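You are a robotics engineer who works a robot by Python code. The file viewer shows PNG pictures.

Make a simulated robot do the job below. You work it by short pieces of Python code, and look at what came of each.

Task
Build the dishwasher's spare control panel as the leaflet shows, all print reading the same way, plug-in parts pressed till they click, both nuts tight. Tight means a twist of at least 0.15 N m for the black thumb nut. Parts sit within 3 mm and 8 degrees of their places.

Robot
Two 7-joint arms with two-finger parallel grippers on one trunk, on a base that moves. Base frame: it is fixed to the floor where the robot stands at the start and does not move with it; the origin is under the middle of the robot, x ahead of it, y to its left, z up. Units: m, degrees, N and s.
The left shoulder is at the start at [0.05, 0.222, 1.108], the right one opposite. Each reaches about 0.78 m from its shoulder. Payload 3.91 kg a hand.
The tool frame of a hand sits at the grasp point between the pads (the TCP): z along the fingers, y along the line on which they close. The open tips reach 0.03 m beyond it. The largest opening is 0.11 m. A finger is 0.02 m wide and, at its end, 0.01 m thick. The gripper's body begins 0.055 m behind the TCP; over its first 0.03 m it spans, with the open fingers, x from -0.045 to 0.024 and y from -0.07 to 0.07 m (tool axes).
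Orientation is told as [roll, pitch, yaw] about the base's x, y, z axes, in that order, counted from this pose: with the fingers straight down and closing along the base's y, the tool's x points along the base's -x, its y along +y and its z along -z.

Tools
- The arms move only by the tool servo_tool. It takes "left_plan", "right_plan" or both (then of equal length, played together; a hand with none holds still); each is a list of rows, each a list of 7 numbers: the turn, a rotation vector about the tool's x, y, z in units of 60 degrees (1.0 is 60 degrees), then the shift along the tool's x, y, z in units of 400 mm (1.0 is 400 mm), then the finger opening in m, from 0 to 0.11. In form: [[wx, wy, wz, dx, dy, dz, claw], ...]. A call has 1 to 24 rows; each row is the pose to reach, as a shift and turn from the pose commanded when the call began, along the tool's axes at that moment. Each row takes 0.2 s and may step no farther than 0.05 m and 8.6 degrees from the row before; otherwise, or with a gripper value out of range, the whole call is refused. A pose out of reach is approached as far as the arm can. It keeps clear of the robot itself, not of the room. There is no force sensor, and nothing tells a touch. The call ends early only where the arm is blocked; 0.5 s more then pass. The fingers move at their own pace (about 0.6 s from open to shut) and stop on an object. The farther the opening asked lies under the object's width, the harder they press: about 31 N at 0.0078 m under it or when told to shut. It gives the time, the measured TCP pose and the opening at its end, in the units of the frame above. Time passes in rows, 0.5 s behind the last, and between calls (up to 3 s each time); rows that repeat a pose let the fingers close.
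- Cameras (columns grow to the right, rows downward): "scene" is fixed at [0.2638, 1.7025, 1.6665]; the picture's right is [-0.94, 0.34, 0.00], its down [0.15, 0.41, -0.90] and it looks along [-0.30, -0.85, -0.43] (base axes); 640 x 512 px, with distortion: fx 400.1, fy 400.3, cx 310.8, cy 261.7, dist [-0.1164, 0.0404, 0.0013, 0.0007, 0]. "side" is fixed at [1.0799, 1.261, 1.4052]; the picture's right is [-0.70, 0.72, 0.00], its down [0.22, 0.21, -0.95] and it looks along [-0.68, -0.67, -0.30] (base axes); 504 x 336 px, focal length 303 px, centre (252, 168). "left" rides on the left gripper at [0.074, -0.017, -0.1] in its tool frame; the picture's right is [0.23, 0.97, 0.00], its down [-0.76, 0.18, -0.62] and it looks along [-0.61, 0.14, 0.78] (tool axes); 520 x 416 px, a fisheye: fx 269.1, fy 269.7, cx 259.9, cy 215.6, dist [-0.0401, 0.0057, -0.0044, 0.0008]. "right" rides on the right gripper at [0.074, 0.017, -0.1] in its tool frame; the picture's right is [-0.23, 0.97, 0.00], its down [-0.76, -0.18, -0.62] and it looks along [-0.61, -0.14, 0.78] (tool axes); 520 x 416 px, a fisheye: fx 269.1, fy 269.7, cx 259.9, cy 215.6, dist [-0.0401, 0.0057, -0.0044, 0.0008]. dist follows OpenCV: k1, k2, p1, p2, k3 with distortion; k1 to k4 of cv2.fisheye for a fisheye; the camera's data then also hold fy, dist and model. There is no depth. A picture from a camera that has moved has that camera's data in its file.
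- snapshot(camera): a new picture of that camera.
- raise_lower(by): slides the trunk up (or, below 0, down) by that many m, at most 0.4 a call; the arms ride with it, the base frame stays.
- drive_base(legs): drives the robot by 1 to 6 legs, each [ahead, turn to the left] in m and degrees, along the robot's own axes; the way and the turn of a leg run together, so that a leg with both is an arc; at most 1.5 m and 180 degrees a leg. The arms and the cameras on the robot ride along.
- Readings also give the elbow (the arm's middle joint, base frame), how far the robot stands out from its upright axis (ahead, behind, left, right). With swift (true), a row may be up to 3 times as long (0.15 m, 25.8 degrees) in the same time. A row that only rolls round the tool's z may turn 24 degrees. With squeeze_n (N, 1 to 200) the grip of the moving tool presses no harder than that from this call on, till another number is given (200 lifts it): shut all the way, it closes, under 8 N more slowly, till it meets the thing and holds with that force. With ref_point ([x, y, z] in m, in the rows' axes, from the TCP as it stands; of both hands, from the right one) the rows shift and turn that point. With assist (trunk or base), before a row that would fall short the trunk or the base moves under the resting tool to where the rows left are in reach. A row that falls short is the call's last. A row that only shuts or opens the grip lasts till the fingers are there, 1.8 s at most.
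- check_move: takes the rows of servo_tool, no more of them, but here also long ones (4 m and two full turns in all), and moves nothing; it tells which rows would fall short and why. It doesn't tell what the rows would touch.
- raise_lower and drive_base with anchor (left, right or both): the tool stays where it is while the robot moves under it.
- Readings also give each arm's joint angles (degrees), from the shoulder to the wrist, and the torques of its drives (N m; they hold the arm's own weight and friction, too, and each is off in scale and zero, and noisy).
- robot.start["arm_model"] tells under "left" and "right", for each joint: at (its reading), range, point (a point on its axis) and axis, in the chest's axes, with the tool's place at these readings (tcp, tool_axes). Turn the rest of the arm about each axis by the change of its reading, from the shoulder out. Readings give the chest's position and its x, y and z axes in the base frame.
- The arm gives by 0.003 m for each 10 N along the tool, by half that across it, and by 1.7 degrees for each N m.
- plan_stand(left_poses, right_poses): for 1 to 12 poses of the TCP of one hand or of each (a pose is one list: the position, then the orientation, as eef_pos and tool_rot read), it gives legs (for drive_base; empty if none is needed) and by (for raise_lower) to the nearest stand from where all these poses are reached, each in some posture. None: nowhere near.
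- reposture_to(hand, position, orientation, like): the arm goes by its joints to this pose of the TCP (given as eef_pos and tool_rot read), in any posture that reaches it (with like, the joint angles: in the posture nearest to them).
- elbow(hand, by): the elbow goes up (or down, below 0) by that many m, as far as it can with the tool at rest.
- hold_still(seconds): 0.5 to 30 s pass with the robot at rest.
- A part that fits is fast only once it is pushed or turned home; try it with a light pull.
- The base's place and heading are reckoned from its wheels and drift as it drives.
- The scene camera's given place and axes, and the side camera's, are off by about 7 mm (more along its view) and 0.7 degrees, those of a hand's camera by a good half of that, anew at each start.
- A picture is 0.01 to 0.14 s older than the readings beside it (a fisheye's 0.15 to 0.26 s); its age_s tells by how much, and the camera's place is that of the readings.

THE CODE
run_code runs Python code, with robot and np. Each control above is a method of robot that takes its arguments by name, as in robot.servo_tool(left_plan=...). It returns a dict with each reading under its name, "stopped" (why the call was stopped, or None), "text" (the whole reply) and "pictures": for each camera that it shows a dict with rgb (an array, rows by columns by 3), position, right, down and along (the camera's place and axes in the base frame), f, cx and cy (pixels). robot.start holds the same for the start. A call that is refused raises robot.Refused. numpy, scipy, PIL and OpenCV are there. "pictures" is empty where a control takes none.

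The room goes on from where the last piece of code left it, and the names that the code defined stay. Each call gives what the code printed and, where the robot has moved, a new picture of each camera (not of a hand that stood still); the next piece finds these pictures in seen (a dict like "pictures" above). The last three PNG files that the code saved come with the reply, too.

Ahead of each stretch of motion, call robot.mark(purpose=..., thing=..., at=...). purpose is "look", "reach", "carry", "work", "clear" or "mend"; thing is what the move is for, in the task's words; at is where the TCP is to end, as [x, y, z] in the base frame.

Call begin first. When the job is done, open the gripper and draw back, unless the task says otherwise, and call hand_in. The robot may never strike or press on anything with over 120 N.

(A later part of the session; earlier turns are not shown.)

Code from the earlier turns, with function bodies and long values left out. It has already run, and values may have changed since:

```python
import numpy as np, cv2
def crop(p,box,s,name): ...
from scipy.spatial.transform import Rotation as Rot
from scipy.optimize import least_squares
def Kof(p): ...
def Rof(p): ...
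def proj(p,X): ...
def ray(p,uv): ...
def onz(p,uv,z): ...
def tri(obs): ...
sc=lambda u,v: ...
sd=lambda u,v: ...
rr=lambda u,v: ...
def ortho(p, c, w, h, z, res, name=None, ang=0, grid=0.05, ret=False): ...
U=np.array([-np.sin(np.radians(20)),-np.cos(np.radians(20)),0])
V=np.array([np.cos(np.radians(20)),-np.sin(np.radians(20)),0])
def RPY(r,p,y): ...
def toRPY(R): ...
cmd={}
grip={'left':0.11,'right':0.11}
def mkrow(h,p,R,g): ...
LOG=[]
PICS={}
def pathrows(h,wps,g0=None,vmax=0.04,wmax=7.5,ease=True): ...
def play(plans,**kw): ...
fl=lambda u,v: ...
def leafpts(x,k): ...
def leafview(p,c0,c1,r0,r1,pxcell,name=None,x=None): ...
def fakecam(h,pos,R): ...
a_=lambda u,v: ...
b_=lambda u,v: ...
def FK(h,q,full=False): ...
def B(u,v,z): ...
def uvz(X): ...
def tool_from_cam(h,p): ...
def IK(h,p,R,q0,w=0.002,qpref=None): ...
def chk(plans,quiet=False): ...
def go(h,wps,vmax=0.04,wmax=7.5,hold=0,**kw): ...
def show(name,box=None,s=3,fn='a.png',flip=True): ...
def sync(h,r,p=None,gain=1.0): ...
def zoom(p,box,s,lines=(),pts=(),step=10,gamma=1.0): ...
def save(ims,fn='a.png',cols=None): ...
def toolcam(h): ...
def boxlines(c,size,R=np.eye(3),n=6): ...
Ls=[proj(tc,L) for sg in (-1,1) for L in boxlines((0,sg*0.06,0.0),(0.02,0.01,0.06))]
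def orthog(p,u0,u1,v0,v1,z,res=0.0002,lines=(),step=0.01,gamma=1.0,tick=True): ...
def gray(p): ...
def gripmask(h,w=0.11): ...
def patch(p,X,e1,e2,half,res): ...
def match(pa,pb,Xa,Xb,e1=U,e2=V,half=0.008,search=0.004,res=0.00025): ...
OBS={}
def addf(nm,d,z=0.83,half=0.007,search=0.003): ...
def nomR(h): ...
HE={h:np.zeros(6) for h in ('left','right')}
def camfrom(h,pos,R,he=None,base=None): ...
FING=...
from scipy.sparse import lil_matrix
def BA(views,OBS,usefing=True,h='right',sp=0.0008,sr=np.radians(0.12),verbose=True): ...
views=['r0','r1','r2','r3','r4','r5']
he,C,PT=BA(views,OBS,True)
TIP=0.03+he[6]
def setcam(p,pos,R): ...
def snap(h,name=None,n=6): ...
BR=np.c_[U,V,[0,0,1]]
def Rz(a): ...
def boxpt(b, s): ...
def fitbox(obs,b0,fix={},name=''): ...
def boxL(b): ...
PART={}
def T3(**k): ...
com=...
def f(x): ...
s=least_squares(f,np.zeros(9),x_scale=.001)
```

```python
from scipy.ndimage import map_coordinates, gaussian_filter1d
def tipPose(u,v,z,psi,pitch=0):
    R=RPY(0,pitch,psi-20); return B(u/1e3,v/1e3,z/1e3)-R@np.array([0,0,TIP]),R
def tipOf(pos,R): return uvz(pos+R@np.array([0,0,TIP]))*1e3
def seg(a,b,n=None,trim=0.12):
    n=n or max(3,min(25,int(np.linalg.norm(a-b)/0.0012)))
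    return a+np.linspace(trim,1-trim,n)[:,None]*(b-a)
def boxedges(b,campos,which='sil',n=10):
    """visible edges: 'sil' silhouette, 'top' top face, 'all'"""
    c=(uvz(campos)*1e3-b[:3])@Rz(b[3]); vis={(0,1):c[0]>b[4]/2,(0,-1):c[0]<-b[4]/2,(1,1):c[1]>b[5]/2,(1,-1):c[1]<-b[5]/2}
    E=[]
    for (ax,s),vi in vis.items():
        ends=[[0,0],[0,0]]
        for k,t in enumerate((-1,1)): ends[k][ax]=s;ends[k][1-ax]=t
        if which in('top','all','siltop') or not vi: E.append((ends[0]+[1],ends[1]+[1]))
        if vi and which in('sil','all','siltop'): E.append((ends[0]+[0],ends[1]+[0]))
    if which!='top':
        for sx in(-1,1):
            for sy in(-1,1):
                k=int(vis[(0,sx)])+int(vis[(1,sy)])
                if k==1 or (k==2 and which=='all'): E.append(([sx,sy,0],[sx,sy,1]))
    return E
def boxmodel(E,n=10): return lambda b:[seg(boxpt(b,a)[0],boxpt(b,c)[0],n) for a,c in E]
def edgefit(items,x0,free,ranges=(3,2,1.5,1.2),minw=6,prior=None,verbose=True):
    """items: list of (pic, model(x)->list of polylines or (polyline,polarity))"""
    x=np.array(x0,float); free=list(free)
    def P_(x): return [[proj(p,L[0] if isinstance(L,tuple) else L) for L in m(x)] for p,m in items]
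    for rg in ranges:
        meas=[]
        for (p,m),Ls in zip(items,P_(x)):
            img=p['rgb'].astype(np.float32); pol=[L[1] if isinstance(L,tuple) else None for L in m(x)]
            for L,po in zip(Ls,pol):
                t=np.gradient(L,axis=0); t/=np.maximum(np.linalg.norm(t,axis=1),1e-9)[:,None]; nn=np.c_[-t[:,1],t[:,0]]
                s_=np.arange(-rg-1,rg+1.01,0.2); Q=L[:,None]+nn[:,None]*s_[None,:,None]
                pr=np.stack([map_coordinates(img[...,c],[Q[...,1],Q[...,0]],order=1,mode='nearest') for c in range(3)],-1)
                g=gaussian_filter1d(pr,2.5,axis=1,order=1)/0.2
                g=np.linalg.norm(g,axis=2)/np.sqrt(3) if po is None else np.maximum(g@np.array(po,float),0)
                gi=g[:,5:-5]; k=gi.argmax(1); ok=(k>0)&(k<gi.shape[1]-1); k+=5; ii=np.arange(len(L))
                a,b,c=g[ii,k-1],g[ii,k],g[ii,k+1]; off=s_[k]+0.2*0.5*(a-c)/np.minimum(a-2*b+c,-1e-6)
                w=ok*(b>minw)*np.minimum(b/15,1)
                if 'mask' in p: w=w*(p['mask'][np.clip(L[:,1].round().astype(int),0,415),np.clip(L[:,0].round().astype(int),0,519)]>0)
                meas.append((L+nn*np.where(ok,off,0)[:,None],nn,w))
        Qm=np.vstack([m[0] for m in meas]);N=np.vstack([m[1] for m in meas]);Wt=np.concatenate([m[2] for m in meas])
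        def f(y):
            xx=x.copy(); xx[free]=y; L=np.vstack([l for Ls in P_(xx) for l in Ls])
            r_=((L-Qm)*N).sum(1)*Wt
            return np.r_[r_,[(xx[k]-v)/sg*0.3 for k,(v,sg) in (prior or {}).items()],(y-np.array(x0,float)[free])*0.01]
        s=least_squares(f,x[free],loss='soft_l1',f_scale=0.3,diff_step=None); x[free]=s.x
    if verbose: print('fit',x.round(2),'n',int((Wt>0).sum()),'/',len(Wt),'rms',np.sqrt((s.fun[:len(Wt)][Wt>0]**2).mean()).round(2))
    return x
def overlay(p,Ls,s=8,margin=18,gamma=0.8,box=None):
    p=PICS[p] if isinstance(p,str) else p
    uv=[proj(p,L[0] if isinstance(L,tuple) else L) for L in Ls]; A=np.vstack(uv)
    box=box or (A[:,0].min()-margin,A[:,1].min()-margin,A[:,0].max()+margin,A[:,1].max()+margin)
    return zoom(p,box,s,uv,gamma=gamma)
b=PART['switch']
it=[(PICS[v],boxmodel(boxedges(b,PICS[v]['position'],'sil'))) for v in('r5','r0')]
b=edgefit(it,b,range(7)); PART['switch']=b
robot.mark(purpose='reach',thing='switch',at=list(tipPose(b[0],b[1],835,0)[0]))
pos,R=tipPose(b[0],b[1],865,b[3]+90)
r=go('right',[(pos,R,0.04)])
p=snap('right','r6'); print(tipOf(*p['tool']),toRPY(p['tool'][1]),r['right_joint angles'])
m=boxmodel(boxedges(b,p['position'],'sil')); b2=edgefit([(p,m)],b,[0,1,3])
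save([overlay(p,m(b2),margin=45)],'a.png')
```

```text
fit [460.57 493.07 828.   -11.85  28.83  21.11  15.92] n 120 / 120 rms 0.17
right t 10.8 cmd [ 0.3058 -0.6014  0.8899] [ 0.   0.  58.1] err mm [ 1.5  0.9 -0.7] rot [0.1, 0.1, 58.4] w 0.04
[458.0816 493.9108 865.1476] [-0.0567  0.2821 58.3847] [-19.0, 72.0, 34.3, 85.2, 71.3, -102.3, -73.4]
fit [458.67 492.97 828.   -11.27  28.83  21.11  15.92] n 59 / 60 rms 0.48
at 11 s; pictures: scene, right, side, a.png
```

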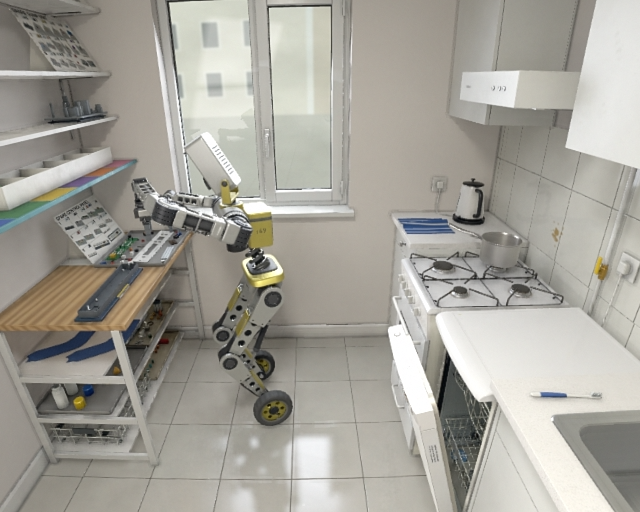

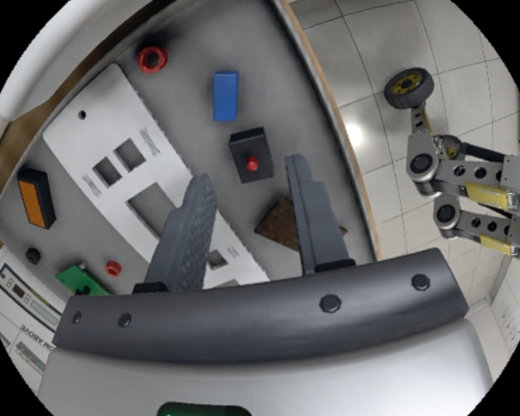

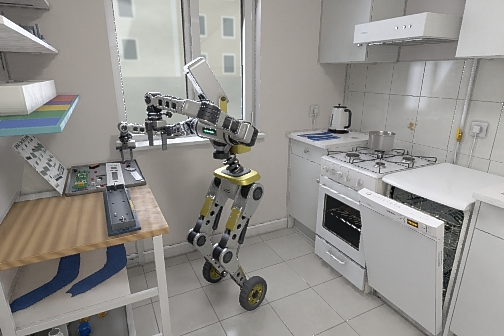

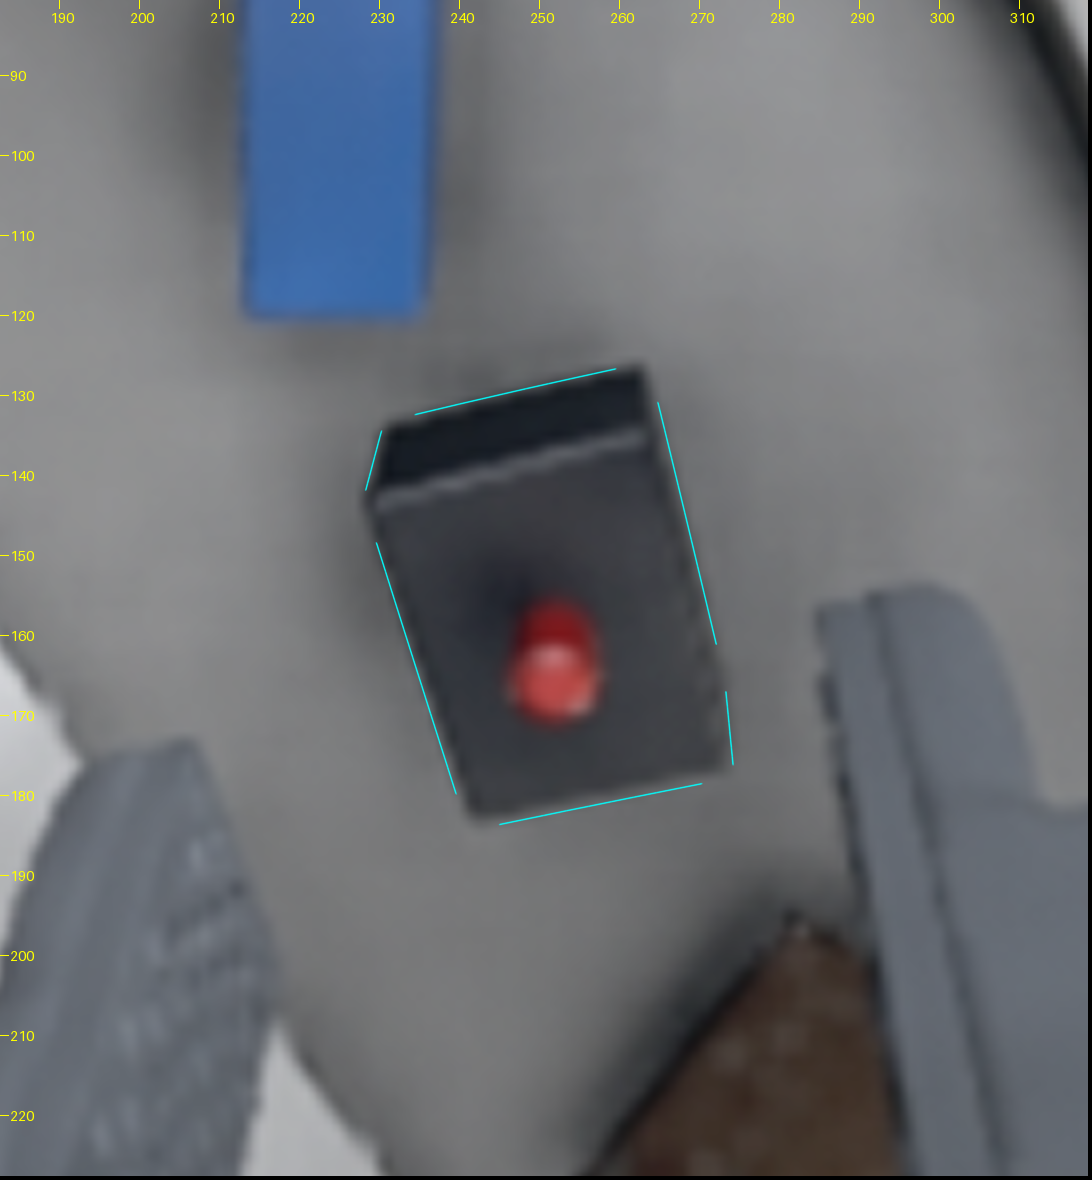

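```python
def makemask(h,w,extra=()):
    m=np.zeros((416,520),np.uint8); yy,xx=np.mgrid[:416,:520]
    m[((xx-260)**2+(yy-212)**2)<272**2]=255
    P_=np.array([(0,290),(68,283),(139,290),(280,275),(388,253),(444,244),(470,250),(520,290),(520,416),(0,416)])
    if h=='left': P_=np.c_[520-P_[:,0],P_[:,1]]
    cv2.fillPoly(m,[P_.astype(np.int32)],0)
    t=camfrom(h,np.zeros(3),np.eye(3))
    bx=[]
    for sg in(-1,1):
        bx+=[((0,sg*(w/2+.005),TIP-.03),(.022,.012,.062)),((0,sg*(w/2+.008),TIP-.055),(.022,.018,.072))]
    for c,s_ in bx:
        cv2.fillConvexPoly(m,cv2.convexHull(proj(t,np.vstack(boxlines(c,s_))).astype(np.int32)),0)
    for Ls in extra:
        cv2.fillConvexPoly(m,cv2.convexHull(proj(t,Ls).astype(np.int32)),0)
    return cv2.erode(m,np.ones((3,3),np.uint8))
LM={}  # name: (X, ref pic, half)
for n in PT:
    if n[:2] in('pl','bd'):
        ref='r5' if ('r5',n) in OBS else 'r4'
        X=onz(PICS[ref],OBS[(ref,n)],PT[n][2])[0]; LM[n]=(X,ref,0.012 if 'sq' in n else 0.007)
def posefit(p,Xs,uvs,sp=0.001,sr=0.12,px=0.3,verbose=True):
    pos,R=p['tool']; h=p['hand']; Xs=np.array(Xs); uvs=np.array(uvs)
    if 'read' in p: pos,R=p['read']
    sp=np.ones(3)*sp; sr=np.ones(3)*sr
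    def f(x):
        c=camfrom(h,pos+x[:3]/1e3,Rot.from_rotvec(np.radians(x[3:])).as_matrix()@R); e=(proj(c,Xs)-uvs)/px
        e=e/np.sqrt(np.sqrt(1+(e**2).sum(1,keepdims=True)/4))
        return np.r_[e.ravel(),x[:3]/1e3/sp,x[3:]/sr]
    s=least_squares(f,np.zeros(6)); setcam(p,pos+s.x[:3]/1e3,Rot.from_rotvec(np.radians(s.x[3:])).as_matrix()@R)
    e=np.linalg.norm(proj(p,Xs)-uvs,axis=1)
    if verbose: print('pose n',len(Xs),'d',s.x.round(2),'sd',np.sqrt(np.diag(np.linalg.inv(s.jac.T@s.jac))).round(2),'med/max px',np.median(e).round(2),e.max().round(2),'tip',tipOf(*p['pose']).round(2),toRPY(p['pose'][1]).round(2))
def reloc(p,name=None,lms=None,search=0.004,thr=0.88,**kw):
    for it in range(2):
        Xs=[];uvs=[];nn=[]
        for n,(X,ref,half) in (lms or LM).items():
            q=proj(p,X)[0]
            if not(0<q[0]<519 and 0<q[1]<300): continue
            m=match(PICS[ref],p,X,X,half=half,search=search if it==0 else 0.002)
            if m and m[1]>thr: Xs.append(X);uvs.append(m[0]);nn.append(n)
        if len(Xs)<2: print('reloc: too few'); return
        posefit(p,Xs,uvs,verbose=it==1,**kw)
    if name:
        for n,q in zip(nn,uvs): OBS[(name,n)]=q
def look(h,name,r=None,extra=(),n=6):
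    p=snap(h,name,n); r=r or LOG[-1][1]
    p['w']=r[h+'_grip_width']; p['mask']=makemask(h,p['w'],extra); p['rd']={k:v for k,v in r.items() if k!='pictures'}
    p['read']=((p['tool'][0]+np.array(r[h+'_eef_pos']))/2,Rot.from_matrix([p['tool'][1],RPY(*r[h+'_tool_rot'])]).mean().as_matrix())
    setcam(p,*p['read']); print(name,'read tip',tipOf(*p['read']).round(2),toRPY(p['read'][1]).round(2),'cmd tip',tipOf(*cmd[h]).round(2),'w',p['w'])
    return p
p=look('right','r6'); reloc(p,'r6')
t=camfrom('right',np.zeros(3),np.eye(3)); print(proj(t,[(.00966,-.02,TIP),(-.00966,-.02,TIP),(.00966,.02,TIP)]))
m=boxmodel(boxedges(b,p['position'],'sil')); b2=edgefit([(p,m)],b,[0,1,3,4,5])
Ls=[proj(t,L) for sg in (-1,1) for L in boxlines((0,sg*0.025,TIP-.01),(0.0193,0.01,0.02))]
save([zoom('r6',(175,140,335,260),7,Ls,gamma=.8)],'a.png')
```

```text
Traceback (most recent call last):
  File "code26", line 21, in <module>
    X=onz(PICS[ref],OBS[(ref,n)],PT[n][2])[0]; LM[n]=(X,ref,0.012 if 'sq' in n else 0.007)
                    ~~~^^^^^^^^^
KeyError: ('r4', 'bd_hR')
at 11 s; pictures: none, as the robot has not moved
```

```python
for n in PT:
    if n[:2] in('pl','bd'):
        ref=[v for v in('r5','r4','r3') if (v,n) in OBS][0]
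        X=onz(PICS[ref],OBS[(ref,n)],PT[n][2])[0]; LM[n]=(X,ref,0.012 if 'sq' in n else 0.007)
def posefit(p,Xs,uvs,sp=0.001,sr=0.12,px=0.3,verbose=True):
    pos,R=p['tool']; h=p['hand']; Xs=np.array(Xs); uvs=np.array(uvs)
    if 'read' in p: pos,R=p['read']
    sp=np.ones(3)*sp; sr=np.ones(3)*sr
    def f(x):
        c=camfrom(h,pos+x[:3]/1e3,Rot.from_rotvec(np.radians(x[3:])).as_matrix()@R); e=(proj(c,Xs)-uvs)/px
        e=e/np.sqrt(np.sqrt(1+(e**2).sum(1,keepdims=True)/4))
        return np.r_[e.ravel(),x[:3]/1e3/sp,x[3:]/sr]
    s=least_squares(f,np.zeros(6)); setcam(p,pos+s.x[:3]/1e3,Rot.from_rotvec(np.radians(s.x[3:])).as_matrix()@R)
    e=np.linalg.norm(proj(p,Xs)-uvs,axis=1)
    if verbose: print('pose n',len(Xs),'d',s.x.round(2),'sd',np.sqrt(np.diag(np.linalg.inv(s.jac.T@s.jac))).round(2),'med/max px',np.median(e).round(2),e.max().round(2),'tip',tipOf(*p['pose']).round(2),toRPY(p['pose'][1]).round(2))
def reloc(p,name=None,lms=None,search=0.004,thr=0.88,**kw):
    for it in range(2):
        Xs=[];uvs=[];nn=[]
        for n,(X,ref,half) in (lms or LM).items():
            q=proj(p,X)[0]
            if not(0<q[0]<519 and 0<q[1]<300): continue
            m=match(PICS[ref],p,X,X,half=half,search=search if it==0 else 0.002)
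            if m and m[1]>thr: Xs.append(X);uvs.append(m[0]);nn.append(n)
        if len(Xs)<2: print('reloc: too few'); return
        posefit(p,Xs,uvs,verbose=it==1,**kw)
    if name:
        for n,q in zip(nn,uvs): OBS[(name,n)]=q
def look(h,name,r=None,extra=(),n=6):
    p=snap(h,name,n); r=r or LOG[-1][1]
    p['w']=r[h+'_grip_width']; p['mask']=makemask(h,p['w'],extra); p['rd']={k:v for k,v in r.items() if k!='pictures'}
    p['read']=((p['tool'][0]+np.array(r[h+'_eef_pos']))/2,Rot.from_matrix([p['tool'][1],RPY(*r[h+'_tool_rot'])]).mean().as_matrix())
    setcam(p,*p['read']); print(name,'read tip',tipOf(*p['read']).round(2),toRPY(p['read'][1]).round(2),'cmd tip',tipOf(*cmd[h]).round(2),'w',p['w'])
    return p
p=look('right','r6'); reloc(p,'r6')
t=camfrom('right',np.zeros(3),np.eye(3)); print(proj(t,[(.00966,-.02,TIP),(-.00966,-.02,TIP),(.00966,.02,TIP)]))
m=boxmodel(boxedges(b,p['position'],'sil')); b2=edgefit([(p,m)],b,[0,1,3,4,5])
Ls=[proj(t,L) for sg in (-1,1) for L in boxlines((0,sg*0.025,TIP-.01),(0.0193,0.01,0.02))]
save([zoom('r6',(175,140,335,260),7,Ls,gamma=.8)],'a.png')
```

```text
r6 read tip [458.65 494.01 864.72] [ 0.02  0.19 58.39] cmd tip [460.57 493.07 865.  ] w 0.04
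pose n 4 d [-0.87 -3.77  1.15 -0.02 -0.03 -0.17] sd [0.53 0.23 0.65 0.12 0.12 0.12] med/max px 0.69 2.3 tip [462.49 494.49 865.87] [-0.01  0.19 58.22]
[[208.1558 172.8883]
 [219.2441 202.1539]
 [284.159  156.908 ]]
fit [462.96 493.68 828.   -10.29  28.12  20.85  15.92] n 60 / 60 rms 0.18
at 11 s; pictures: a.png
```

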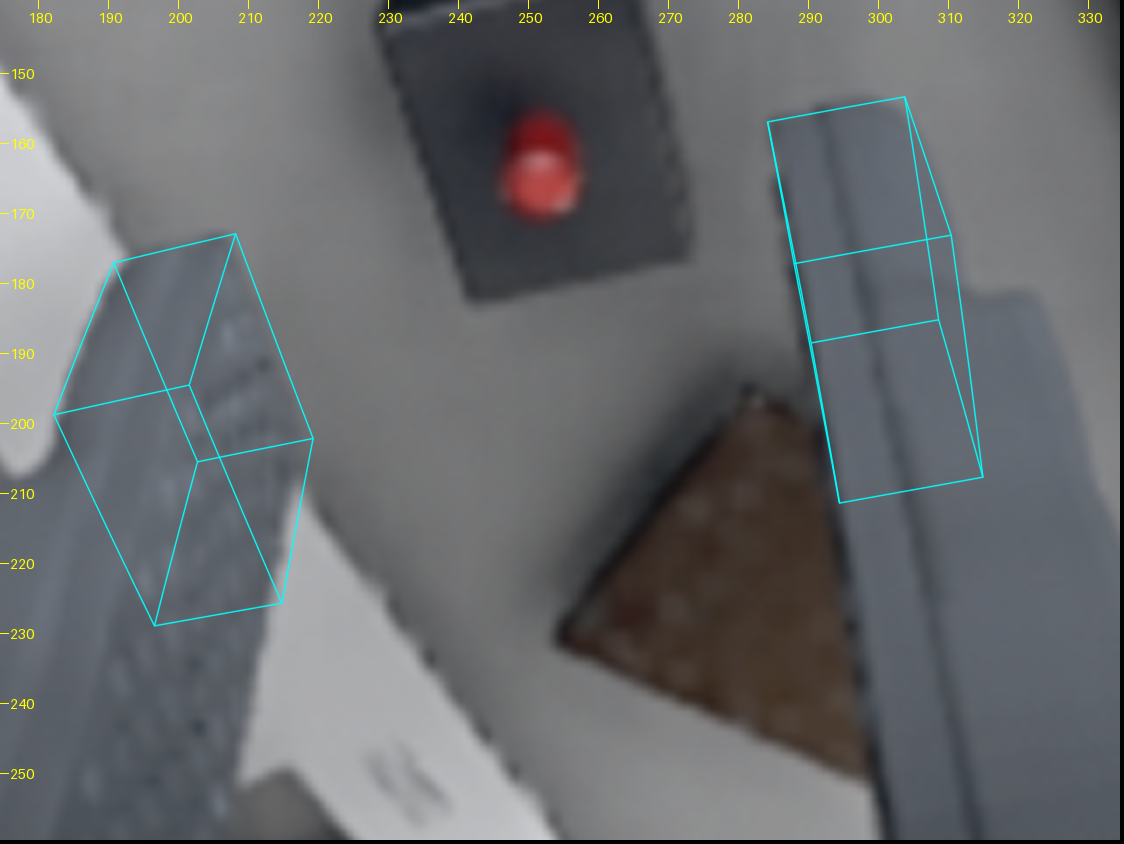

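```python
for n in LM:
    if ('r6',n) in OBS: print(n,OBS[('r6',n)],proj(p,LM[n][0])[0]-OBS[('r6',n)])
setcam(p,*p['read'])
save([orthog(n,0.36,0.60,0.46,0.64,0.835,0.0003,step=.02) for n in ('r5','r6')],'a.png')
```

```text
pl_holeR [ 81.3384 113.7302] [ 0.0974 -2.3   ]
pl_sq4 [128.4743 156.169 ] [ 0.277  -0.2244]
pl_w2 [124.4782 200.8516] [-0.8181  0.2368]
pl_w4 [155.5287 181.36  ] [-0.2524  0.453 ]
at 11 s; pictures: a.png
```

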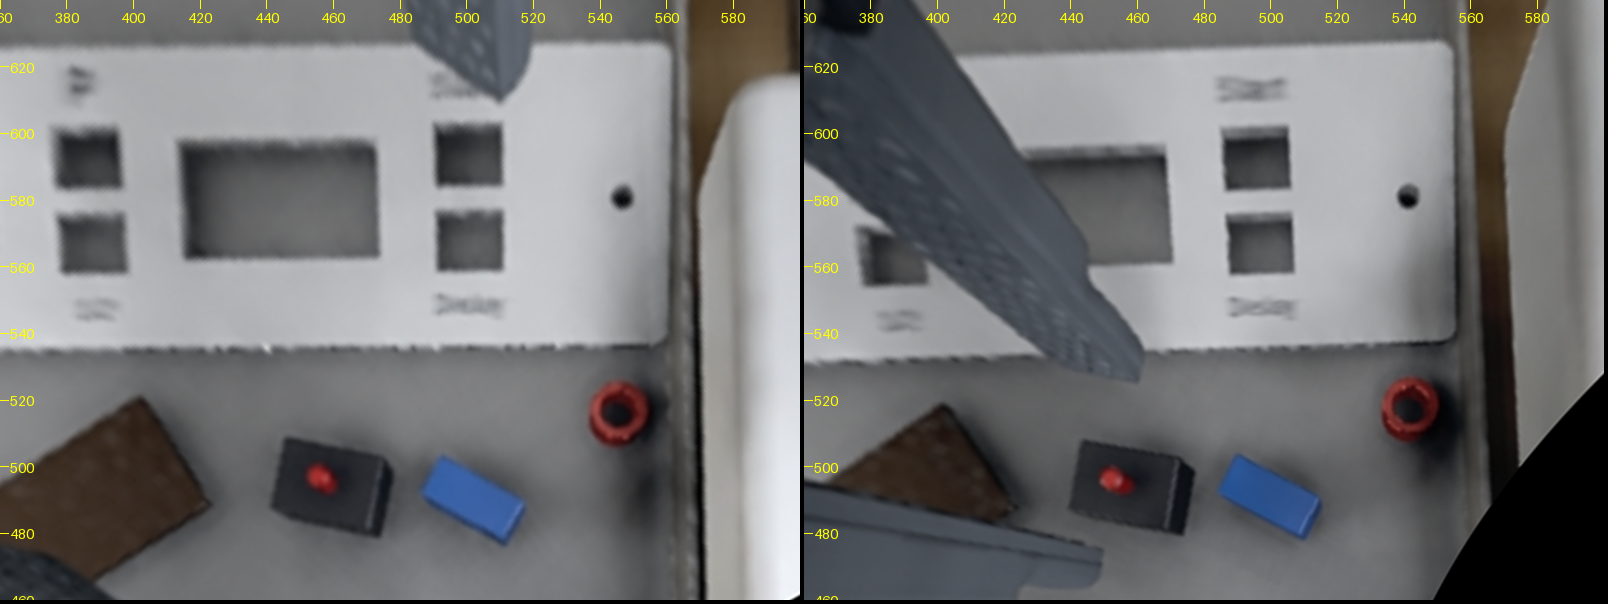

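```python
rs=robot.snapshot(camera='right'); print({k:v for k,v in rs.items() if k!='pictures'}); q=rs['pictures']['right']; print(q['age_s'],q['position'],PICS['r6']['raw']['position'],seen['right']['age_s'],seen['right']['position'])
a=q['rgb'].astype(float); print(np.abs(a-PICS['r6']['rgb']).mean(),np.abs(a-seen['right']['rgb']).mean())
q2=robot.snapshot(camera='right')['pictures']['right']; print(np.abs(a-q2['rgb']).mean(),q2['age_s'])
save([zoom(q,(60,30,330,260),3),zoom(seen['right'],(60,30,330,260),3)],'a.png')
```

```text
{'stopped': None, 'text': 'taken', 'taken': ''}
0.228 [ 0.2544 -0.6529  0.9904] [ 0.2544 -0.6529  0.9904] 0.228 [ 0.2544 -0.6529  0.9904]
0.9934587647928994 1.0622334196252465
5.14558524408284 0.228
at 11 s; pictures: a.png
```

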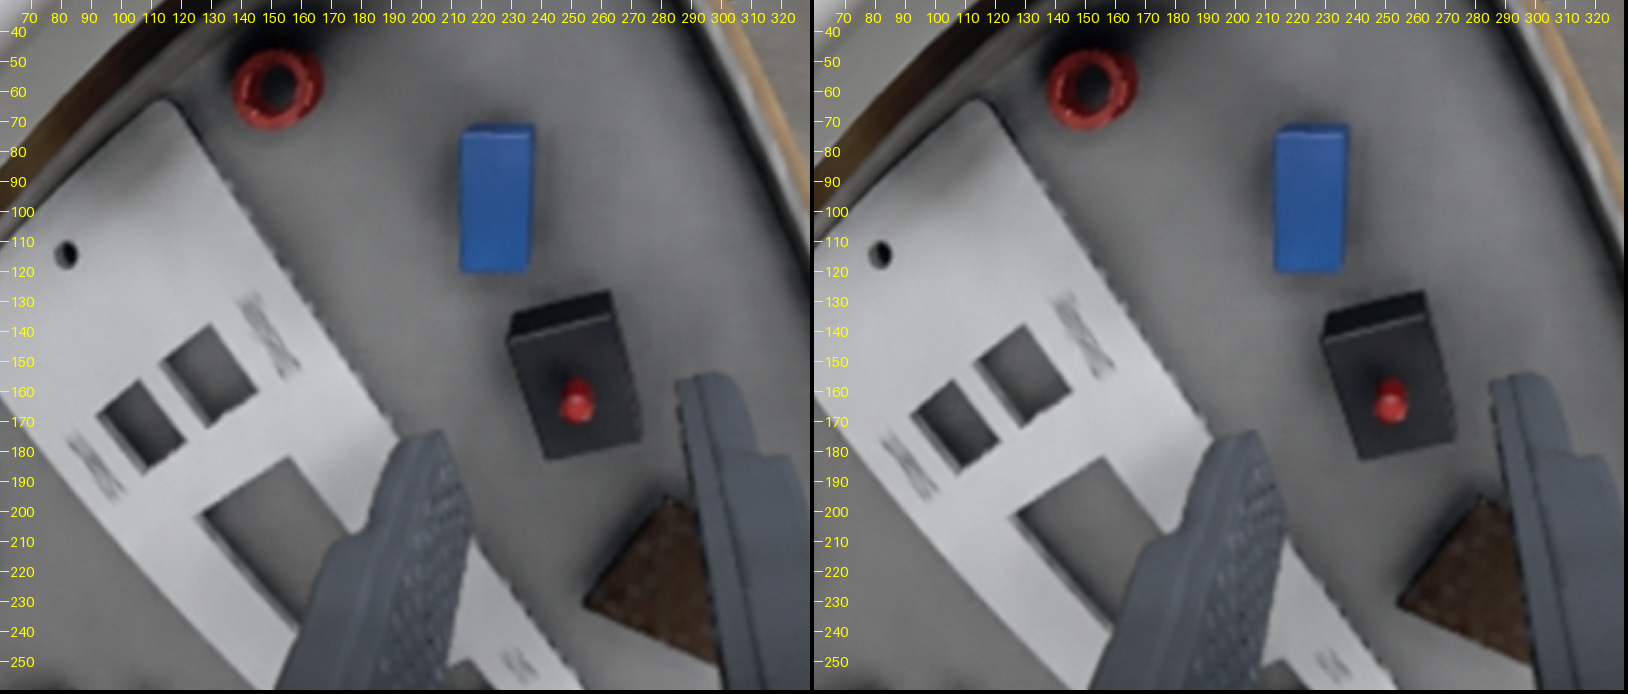

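```python
r=robot.hold_still(seconds=0.5); print(r['t'],r['right_eef_pos'],r['right_tool_rot'],r['right_joint angles'],r['right_joint torques'])
p=look('right','r6b',r)
save([orthog(n,0.36,0.60,0.46,0.64,0.835,0.0003,step=.02) for n in ('r5','r6b')],'a.png')
reloc(p,'r6b')
m=boxmodel(boxedges(b,p['position'],'sil')); b2=edgefit([(p,m)],b,[0,1,3,4,5])
```

```text
11.3 [0.3071, -0.6006, 0.8892] [0.1, 0.1, 58.2] [-19.0, 72.0, 34.3, 85.2, 71.3, -102.4, -73.4] [5.48, 11.67, 5.01, 1.18, -0.07, 0.02, 0.02]
r6b read tip [458.77 493.85 864.77] [ 0.03  0.19 58.26] cmd tip [460.57 493.07 865.  ] w 0.04
pose n 6 d [-0.64 -0.46  0.48 -0.04  0.02  0.14] sd [0.32 0.21 0.45 0.11 0.1  0.09] med/max px 0.24 0.63 tip [459.44 493.41 865.25] [ 0.03  0.23 58.39]
fit [460.62 493.22 828.   -11.77  28.63  21.14  15.92] n 60 / 60 rms 0.23
at 11 s; pictures: scene, side, a.png
```

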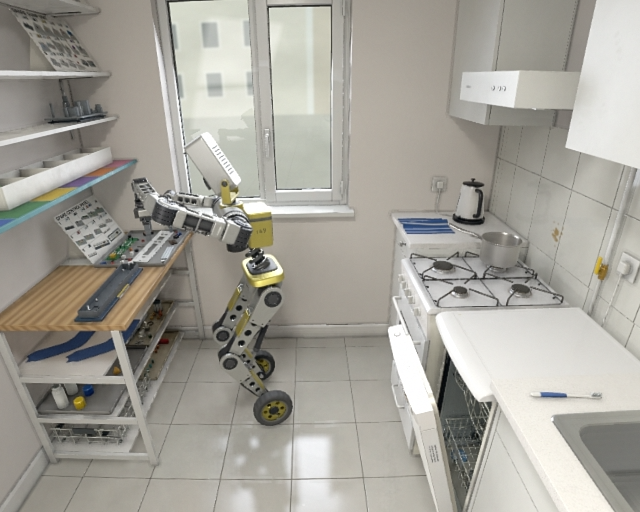

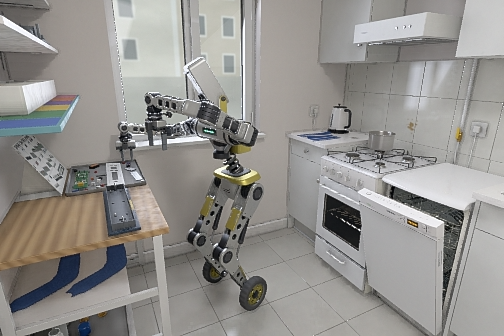

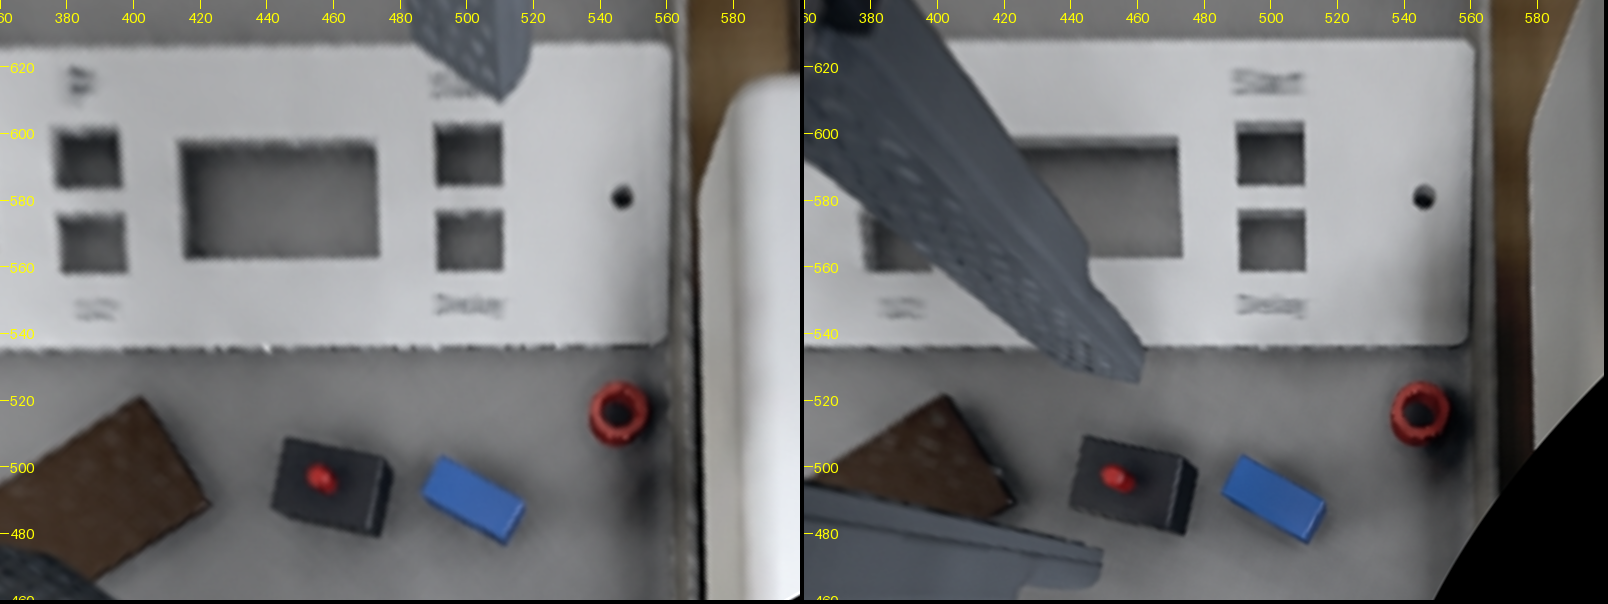

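```python
for k in [k for k in OBS if k[0]=='r6']: del OBS[k]
del PICS['r6']
def corr(h,p,tpos,tR):
    """command pose that brings the tool (as seen in picture p) to the true pose tpos,tR"""
    pos,R=p['pose']; cp,cR=p['cmd']
    return cp+(tpos-pos), tR@R.T@cR
def close(h,pos,R,g=0.0,sq=None,pre=None,hold=1,vmax=0.02):
    rows=pathrows(h,[(pos,R,grip[h] if pre is None else pre)],vmax=vmax)
    rows+=[(pos,R,rows[-1][2])]*1+[(pos,R,g)]*(1+hold)
    if not chk({h:rows}): raise RuntimeError('reach')
    return play({h:rows},**({'squeeze_n':sq} if sq else {}))
t=camfrom('right',np.zeros(3),np.eye(3))
Ls=[proj(t,L) for sg in (-1,1) for L in boxlines((0,sg*0.025,TIP-.01),(0.0193,0.01,0.02))]
save([zoom('r6b',(180,140,320,220),8,Ls,gamma=.8)],'b.png')
pos,R=corr('right',p,*tipPose(b2[0],b2[1],835,b2[3]+90))
r=close('right',pos,R,pre=0.032)
p=look('right','r7'); print(r['right_joint torques']); reloc(p,'r7')
save([zoom('r7',(190,110,330,240),8,gamma=.7)],'a.png')
```

```text
right t 12.9 cmd [ 0.3052 -0.6026  0.8597] [-0.  -0.2 58. ] err mm [ 0.8  1.2 -1.6] rot [0.3, -0.4, 57.9] w 0.0211
r7 read tip [459.66 492.29 833.72] [ 0.22 -0.31 57.92] cmd tip [461.75 492.89 834.75] w 0.0211
[5.36, 11.77, 4.82, 1.23, -0.06, 0.0, 0.01]
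pose n 5 d [-0.24 -0.57  0.7  -0.06 -0.   -0.01] sd [0.34 0.18 0.36 0.1  0.12 0.1 ] med/max px 0.17 0.23 tip [460.29 492.27 834.42] [ 0.18 -0.27 57.92]
at 13 s; pictures: scene, right, side, b.png, a.png
```

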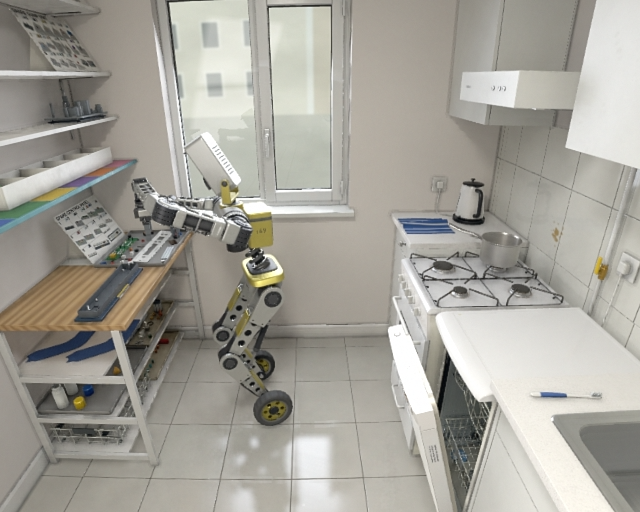

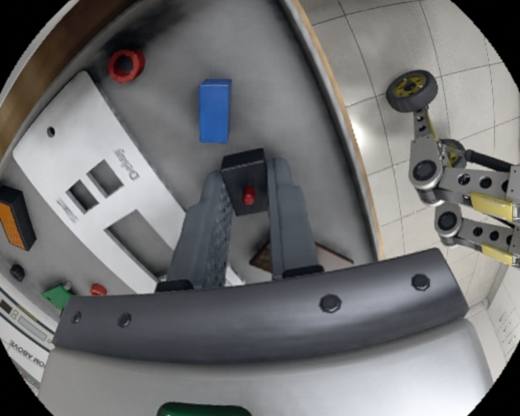

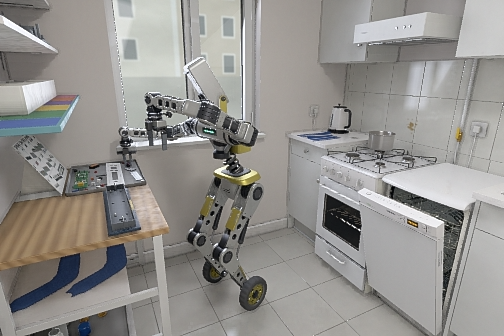

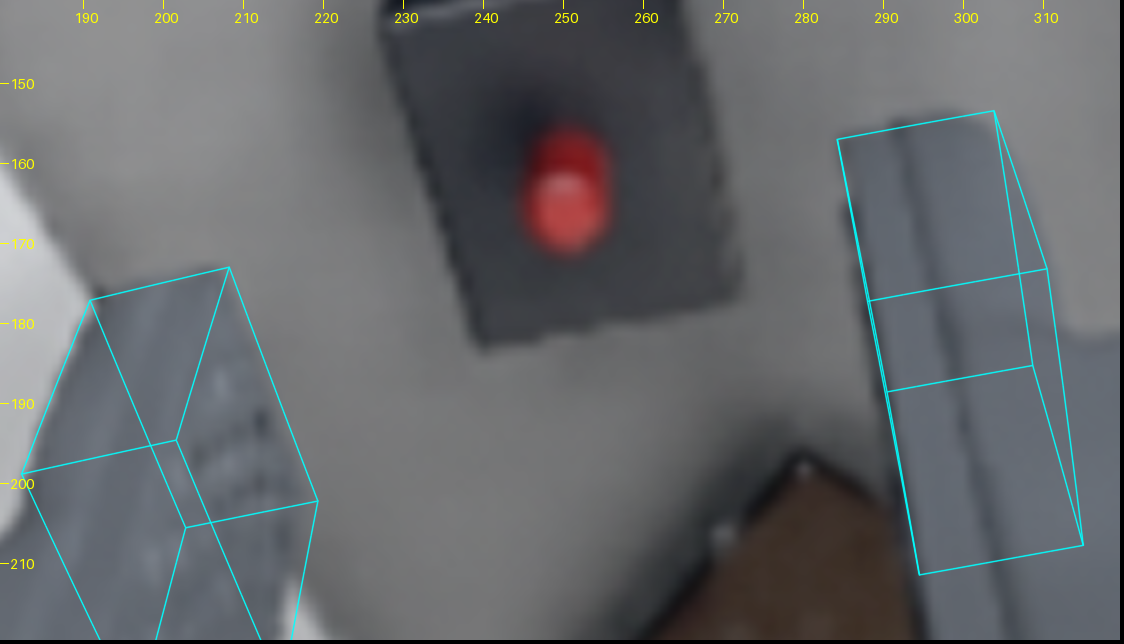

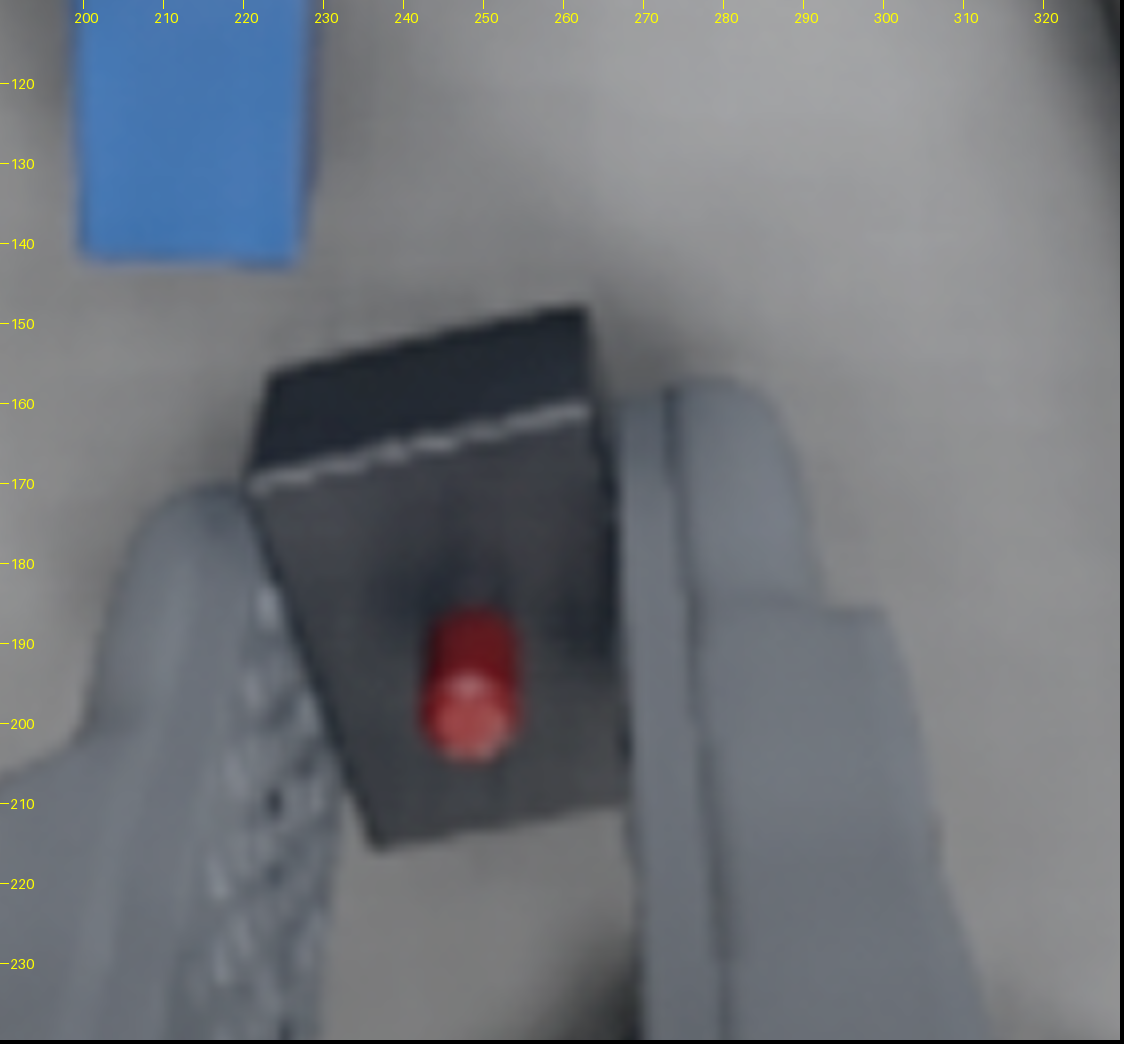

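```python
FING['right']+=[((0.01,-0.02),(207.0,172.5)),((0.01,0.02),(284.7,156.2)),((-0.01,-0.02),(217.8,201.8))]
SIG={}
def BA(views,OBS,h='right',verbose=True,sp=0.0008,sr=0.12):
    names=sorted({k[1] for k in OBS if k[0] in views}); names=[n for n in names if sum((v,n) in OBS for v in views)>=2]
    ni={n:i for i,n in enumerate(names)}
    X0=np.array([tri([(PICS[v],OBS[(v,n)]) for v in views if (v,n) in OBS])[0] for n in names])
    per={v:(np.array([ni[n] for n in names if (v,n) in OBS]),np.array([OBS[(v,n)] for n in names if (v,n) in OBS])) for v in views}
    nv=len(views); G=9; o=G+6*nv; sg=np.array([SIG.get(v,1) for v in views])[:,None]
    def cams(x):
        out={}
        for i,v in enumerate(views):
            d=x[G+6*i:G+6+6*i]; pos,R=PICS[v].get('read',PICS[v]['tool'])
            out[v]=(pos+d[:3],Rot.from_rotvec(d[3:]).as_matrix()@R)
        return out
    def f(x):
        X=x[o:].reshape(-1,3); C=cams(x); res=[]
        for v in views:
            if len(per[v][0]): res.append(((proj(camfrom(h,*C[v],he=x[:6]),X[per[v][0]])-per[v][1])/0.3).ravel())
        d=x[G:o].reshape(-1,6); res+=[(d[:,:3]/sp/sg).ravel(),(d[:,3:]/np.radians(sr)/sg).ravel(),x[:3]/0.006,x[3:6]/np.radians(0.5),[x[6]/0.004,x[7]/0.001,x[8]/0.001]]
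        tcam=camfrom(h,np.zeros(3),np.eye(3),he=x[:6])
        res.append(((proj(tcam,[(a+np.sign(a)*x[7],b+np.sign(b)*x[8],0.03+x[6]) for (a,b),uv in FING[h]])-[uv for _,uv in FING[h]])/0.4).ravel())
        return np.concatenate(res)
    x0=np.r_[HE[h],0,0,0,np.zeros(6*nv),X0.ravel()]; m=len(f(x0))
    Sp=lil_matrix((m,len(x0)),dtype=int); k=0
    for i,v in enumerate(views):
        for j in per[v][0]:
            Sp[k:k+2,:6]=1;Sp[k:k+2,G+6*i:G+6+6*i]=1;Sp[k:k+2,o+3*j:o+3*j+3]=1;k+=2
    for i in range(nv):
        for j in range(3): Sp[k+3*i+j,G+6*i+j]=1; Sp[k+3*nv+3*i+j,G+6*i+3+j]=1
    Sp[k+6*nv:,:G]=1
    from scipy.optimize._numdiff import approx_derivative,group_columns
    grp=group_columns(Sp); x=x0.copy()
    for it in range(10):
        r_=f(x); J=approx_derivative(f,x,method='2-point',abs_step=1e-7,sparsity=(Sp,grp)).toarray()
        w=np.ones(m)
        if it>2: w[:k]=1/np.sqrt(1+(r_[:k]/2)**2)
        Jw=J*w[:,None]; H=Jw.T@Jw; dx=-np.linalg.solve(H+1e-3*np.eye(len(x)),Jw.T@(r_*w)); x+=dx
    sd_=np.sqrt(np.diag(np.linalg.inv(H+1e-3*np.eye(len(x)))))[:G]; r_=f(x)
    if verbose:
        print('shift mm',(x[:3]*1e3).round(2),'rot deg',np.degrees(x[3:6]).round(2),'tip dz, dw, pad',(x[6:9]*1e3).round(2),'\n sd',(sd_[:3]*1e3).round(2),np.degrees(sd_[3:6]).round(2),(sd_[6:]*1e3).round(2),'med px',np.median(abs(r_[:k]))*.3)
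        for i,v in enumerate(views): d=x[G+6*i:G+6+6*i]; print('  ',v,len(per[v][0]),(d[:3]*1e3).round(1),np.degrees(d[3:]).round(2))
        print('  finger res px',(r_[-2*len(FING[h]):]*.4).round(1))
    return x[:G],cams(x),dict(zip(names,x[o:].reshape(-1,3)))
def addX(nm,X,ref,others,half=0.006,search=0.003,thr=0.85):
    out=[]
    for o in others:
        m=match(PICS[ref],PICS[o],X,X,half=half,search=search)
        if m and m[1]>thr: OBS[(o,nm)]=m[0]; OBS[(ref,nm)]=proj(PICS[ref],X)[0]; out.append((o,round(float(m[1]),2)))
    print(nm,out)
for k,s_ in enumerate([(1,1,1),(1,-1,1),(-1,1,1),(-1,-1,1)]):
    addX('win%d'%k,boxpt(PART['window'],s_)[0],'r5',['r0','r6b','r7'],half=.005)
addX('relA',boxpt(PART['relayA'],(-1,1,1))[0],'r5',['r0','r6b','r7'],half=.004)
addX('relA2',boxpt(PART['relayA'],(-1,-1,1))[0],'r5',['r0','r6b','r7'],half=.004)
addX('pl_c3',B(.558,.537,.832),'r5',['r0','r6b','r7'],half=.005)
addX('pl_delay',B(.501,.548,.833),'r6b',['r5','r7','r4'],half=.009)
addX('pl_start',B(.50,.613,.839),'r6b',['r7','r4'],half=.009)
SIG={v:2 for v in('r1','r2','r3','r4')}
views=['r0','r1','r2','r3','r4','r5','r6b','r7']
he,C,PT=BA(views,OBS)
```

```text
win0 [('r0', 0.97), ('r6b', 1.0), ('r7', 0.99)]
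win1 [('r0', 0.96), ('r6b', 0.96)]
win2 []
win3 []
relA [('r0', 0.96), ('r6b', 0.96), ('r7', 0.9)]
relA2 []
pl_c3 [('r6b', 0.93), ('r7', 0.96)]
pl_delay []
pl_start []
shift mm [-2.74  3.99  5.6 ] rot deg [-0.19 -0.15 -0.42] tip dz, dw, pad [-1.98 -0.18  0.79] 
 sd [0.5  0.38 1.61] [0.13 0.17 0.1 ] [1.72 0.11 0.2 ] med px 0.03979322967231269
   r0 19 [-0.5  0.2 -0.2] [0.04 0.03 0.01]
   r1 99 [-1.4 -1.3 -0.2] [-0.13  0.11  0.28]
   r2 56 [ 1.3 -0.1  0.3] [ 0.09  0.08 -0.02]
   r3 72 [-0.8  0.4 -1.4] [ 0.05 -0.17 -0.17]
   r4 23 [2.3 0.3 0.1] [-0.1  -0.08 -0.04]
   r5 15 [ 1.   0.1 -0.2] [ 0.07 -0.08 -0.13]
   r6b 10 [-0.5 -0.1  0.3] [0.01 0.07 0.12]
   r7 8 [-0.3 -0.   0.4] [-0.07 -0.02 -0.03]
  finger res px [-0.7 -0.5  0.3  0.2 -0.1  0.1 -0.3 -0.7  0.   0.3  0.2  0.2  0.4  0.3]
at 13 s; pictures: none, as the robot has not moved
```

```python
HE['right']=he[:6].copy(); TIP=0.03+he[6]
for v in views: setcam(PICS[v],*C[v])
def mkLM(prefix,order,half=0.007):
    for n in PT:
        if n.startswith(prefix):
            refs=[v for v in order if (v,n) in OBS]
            if refs: LM[n]=(onz(PICS[refs[0]],OBS[(refs[0],n)],PT[n][2])[0],refs[0],0.012 if 'sq' in n else (0.005 if n[:3] in('win','rel') or '_c' in n else half))
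mkLM(('pl','bd','win','rel'),('r5','r4','r3','r6b'))
for k in('switch','relayA'):
    b=PART[k]; vs=('r5','r0','r6b')+(('r7',) if k=='relayA' else ())
    PART[k]=edgefit([(PICS[v],boxmodel(boxedges(b,PICS[v]['position'],'sil'))) for v in vs],b,range(7))
b=PART['window']; PART['window']=edgefit([(PICS[v],boxmodel(boxedges(b,PICS[v]['position'],'top'))) for v in('r5','r0','r6b')],b,range(6))
p=PICS['r7']; b=PART['switch']
E=[([1,-1,0],[1,1,0]),([-1,-.3,1],[-1,1,1]),([1,1,0],[1,1,1]),([1,1,1],[-1,1,1])]
msk=p.pop('mask'); m=boxmodel(E); bh=edgefit([(p,m)],b,[0,1,3],prior={3:(b[3],.5)}); p['mask']=msk
def inhand(p,b):
    pos,R=p['pose']; return R.T@(boxpt(b,(0,0,0))[0]-pos), R.T@BR@Rz(b[3])
HELD=inhand(p,bh); print(HELD[0]*1e3,HELD[1])
save([overlay(p,boxL(bh),margin=20)],'a.png')
```

```text
fit [460.54 492.93 825.52 -11.83  28.85  21.2   15.98] n 180 / 180 rms 0.2
fit [502.47 488.82 837.69 -29.66  26.77  12.04   3.39] n 240 / 240 rms 0.27
fit [384.4  488.31 827.36  32.85  65.78  40.83   3.  ] n 82 / 120 rms 0.34
fit [460.38 492.23 825.52 -12.05  28.85  21.2   15.98] n 40 / 40 rms 0.19
[ 0.5308 -0.3566 33.4787] [[ 1.     -0.001  -0.0046]
 [-0.001  -1.      0.0029]
 [-0.0046 -0.0029 -1.    ]]
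at 13 s; pictures: a.png
```

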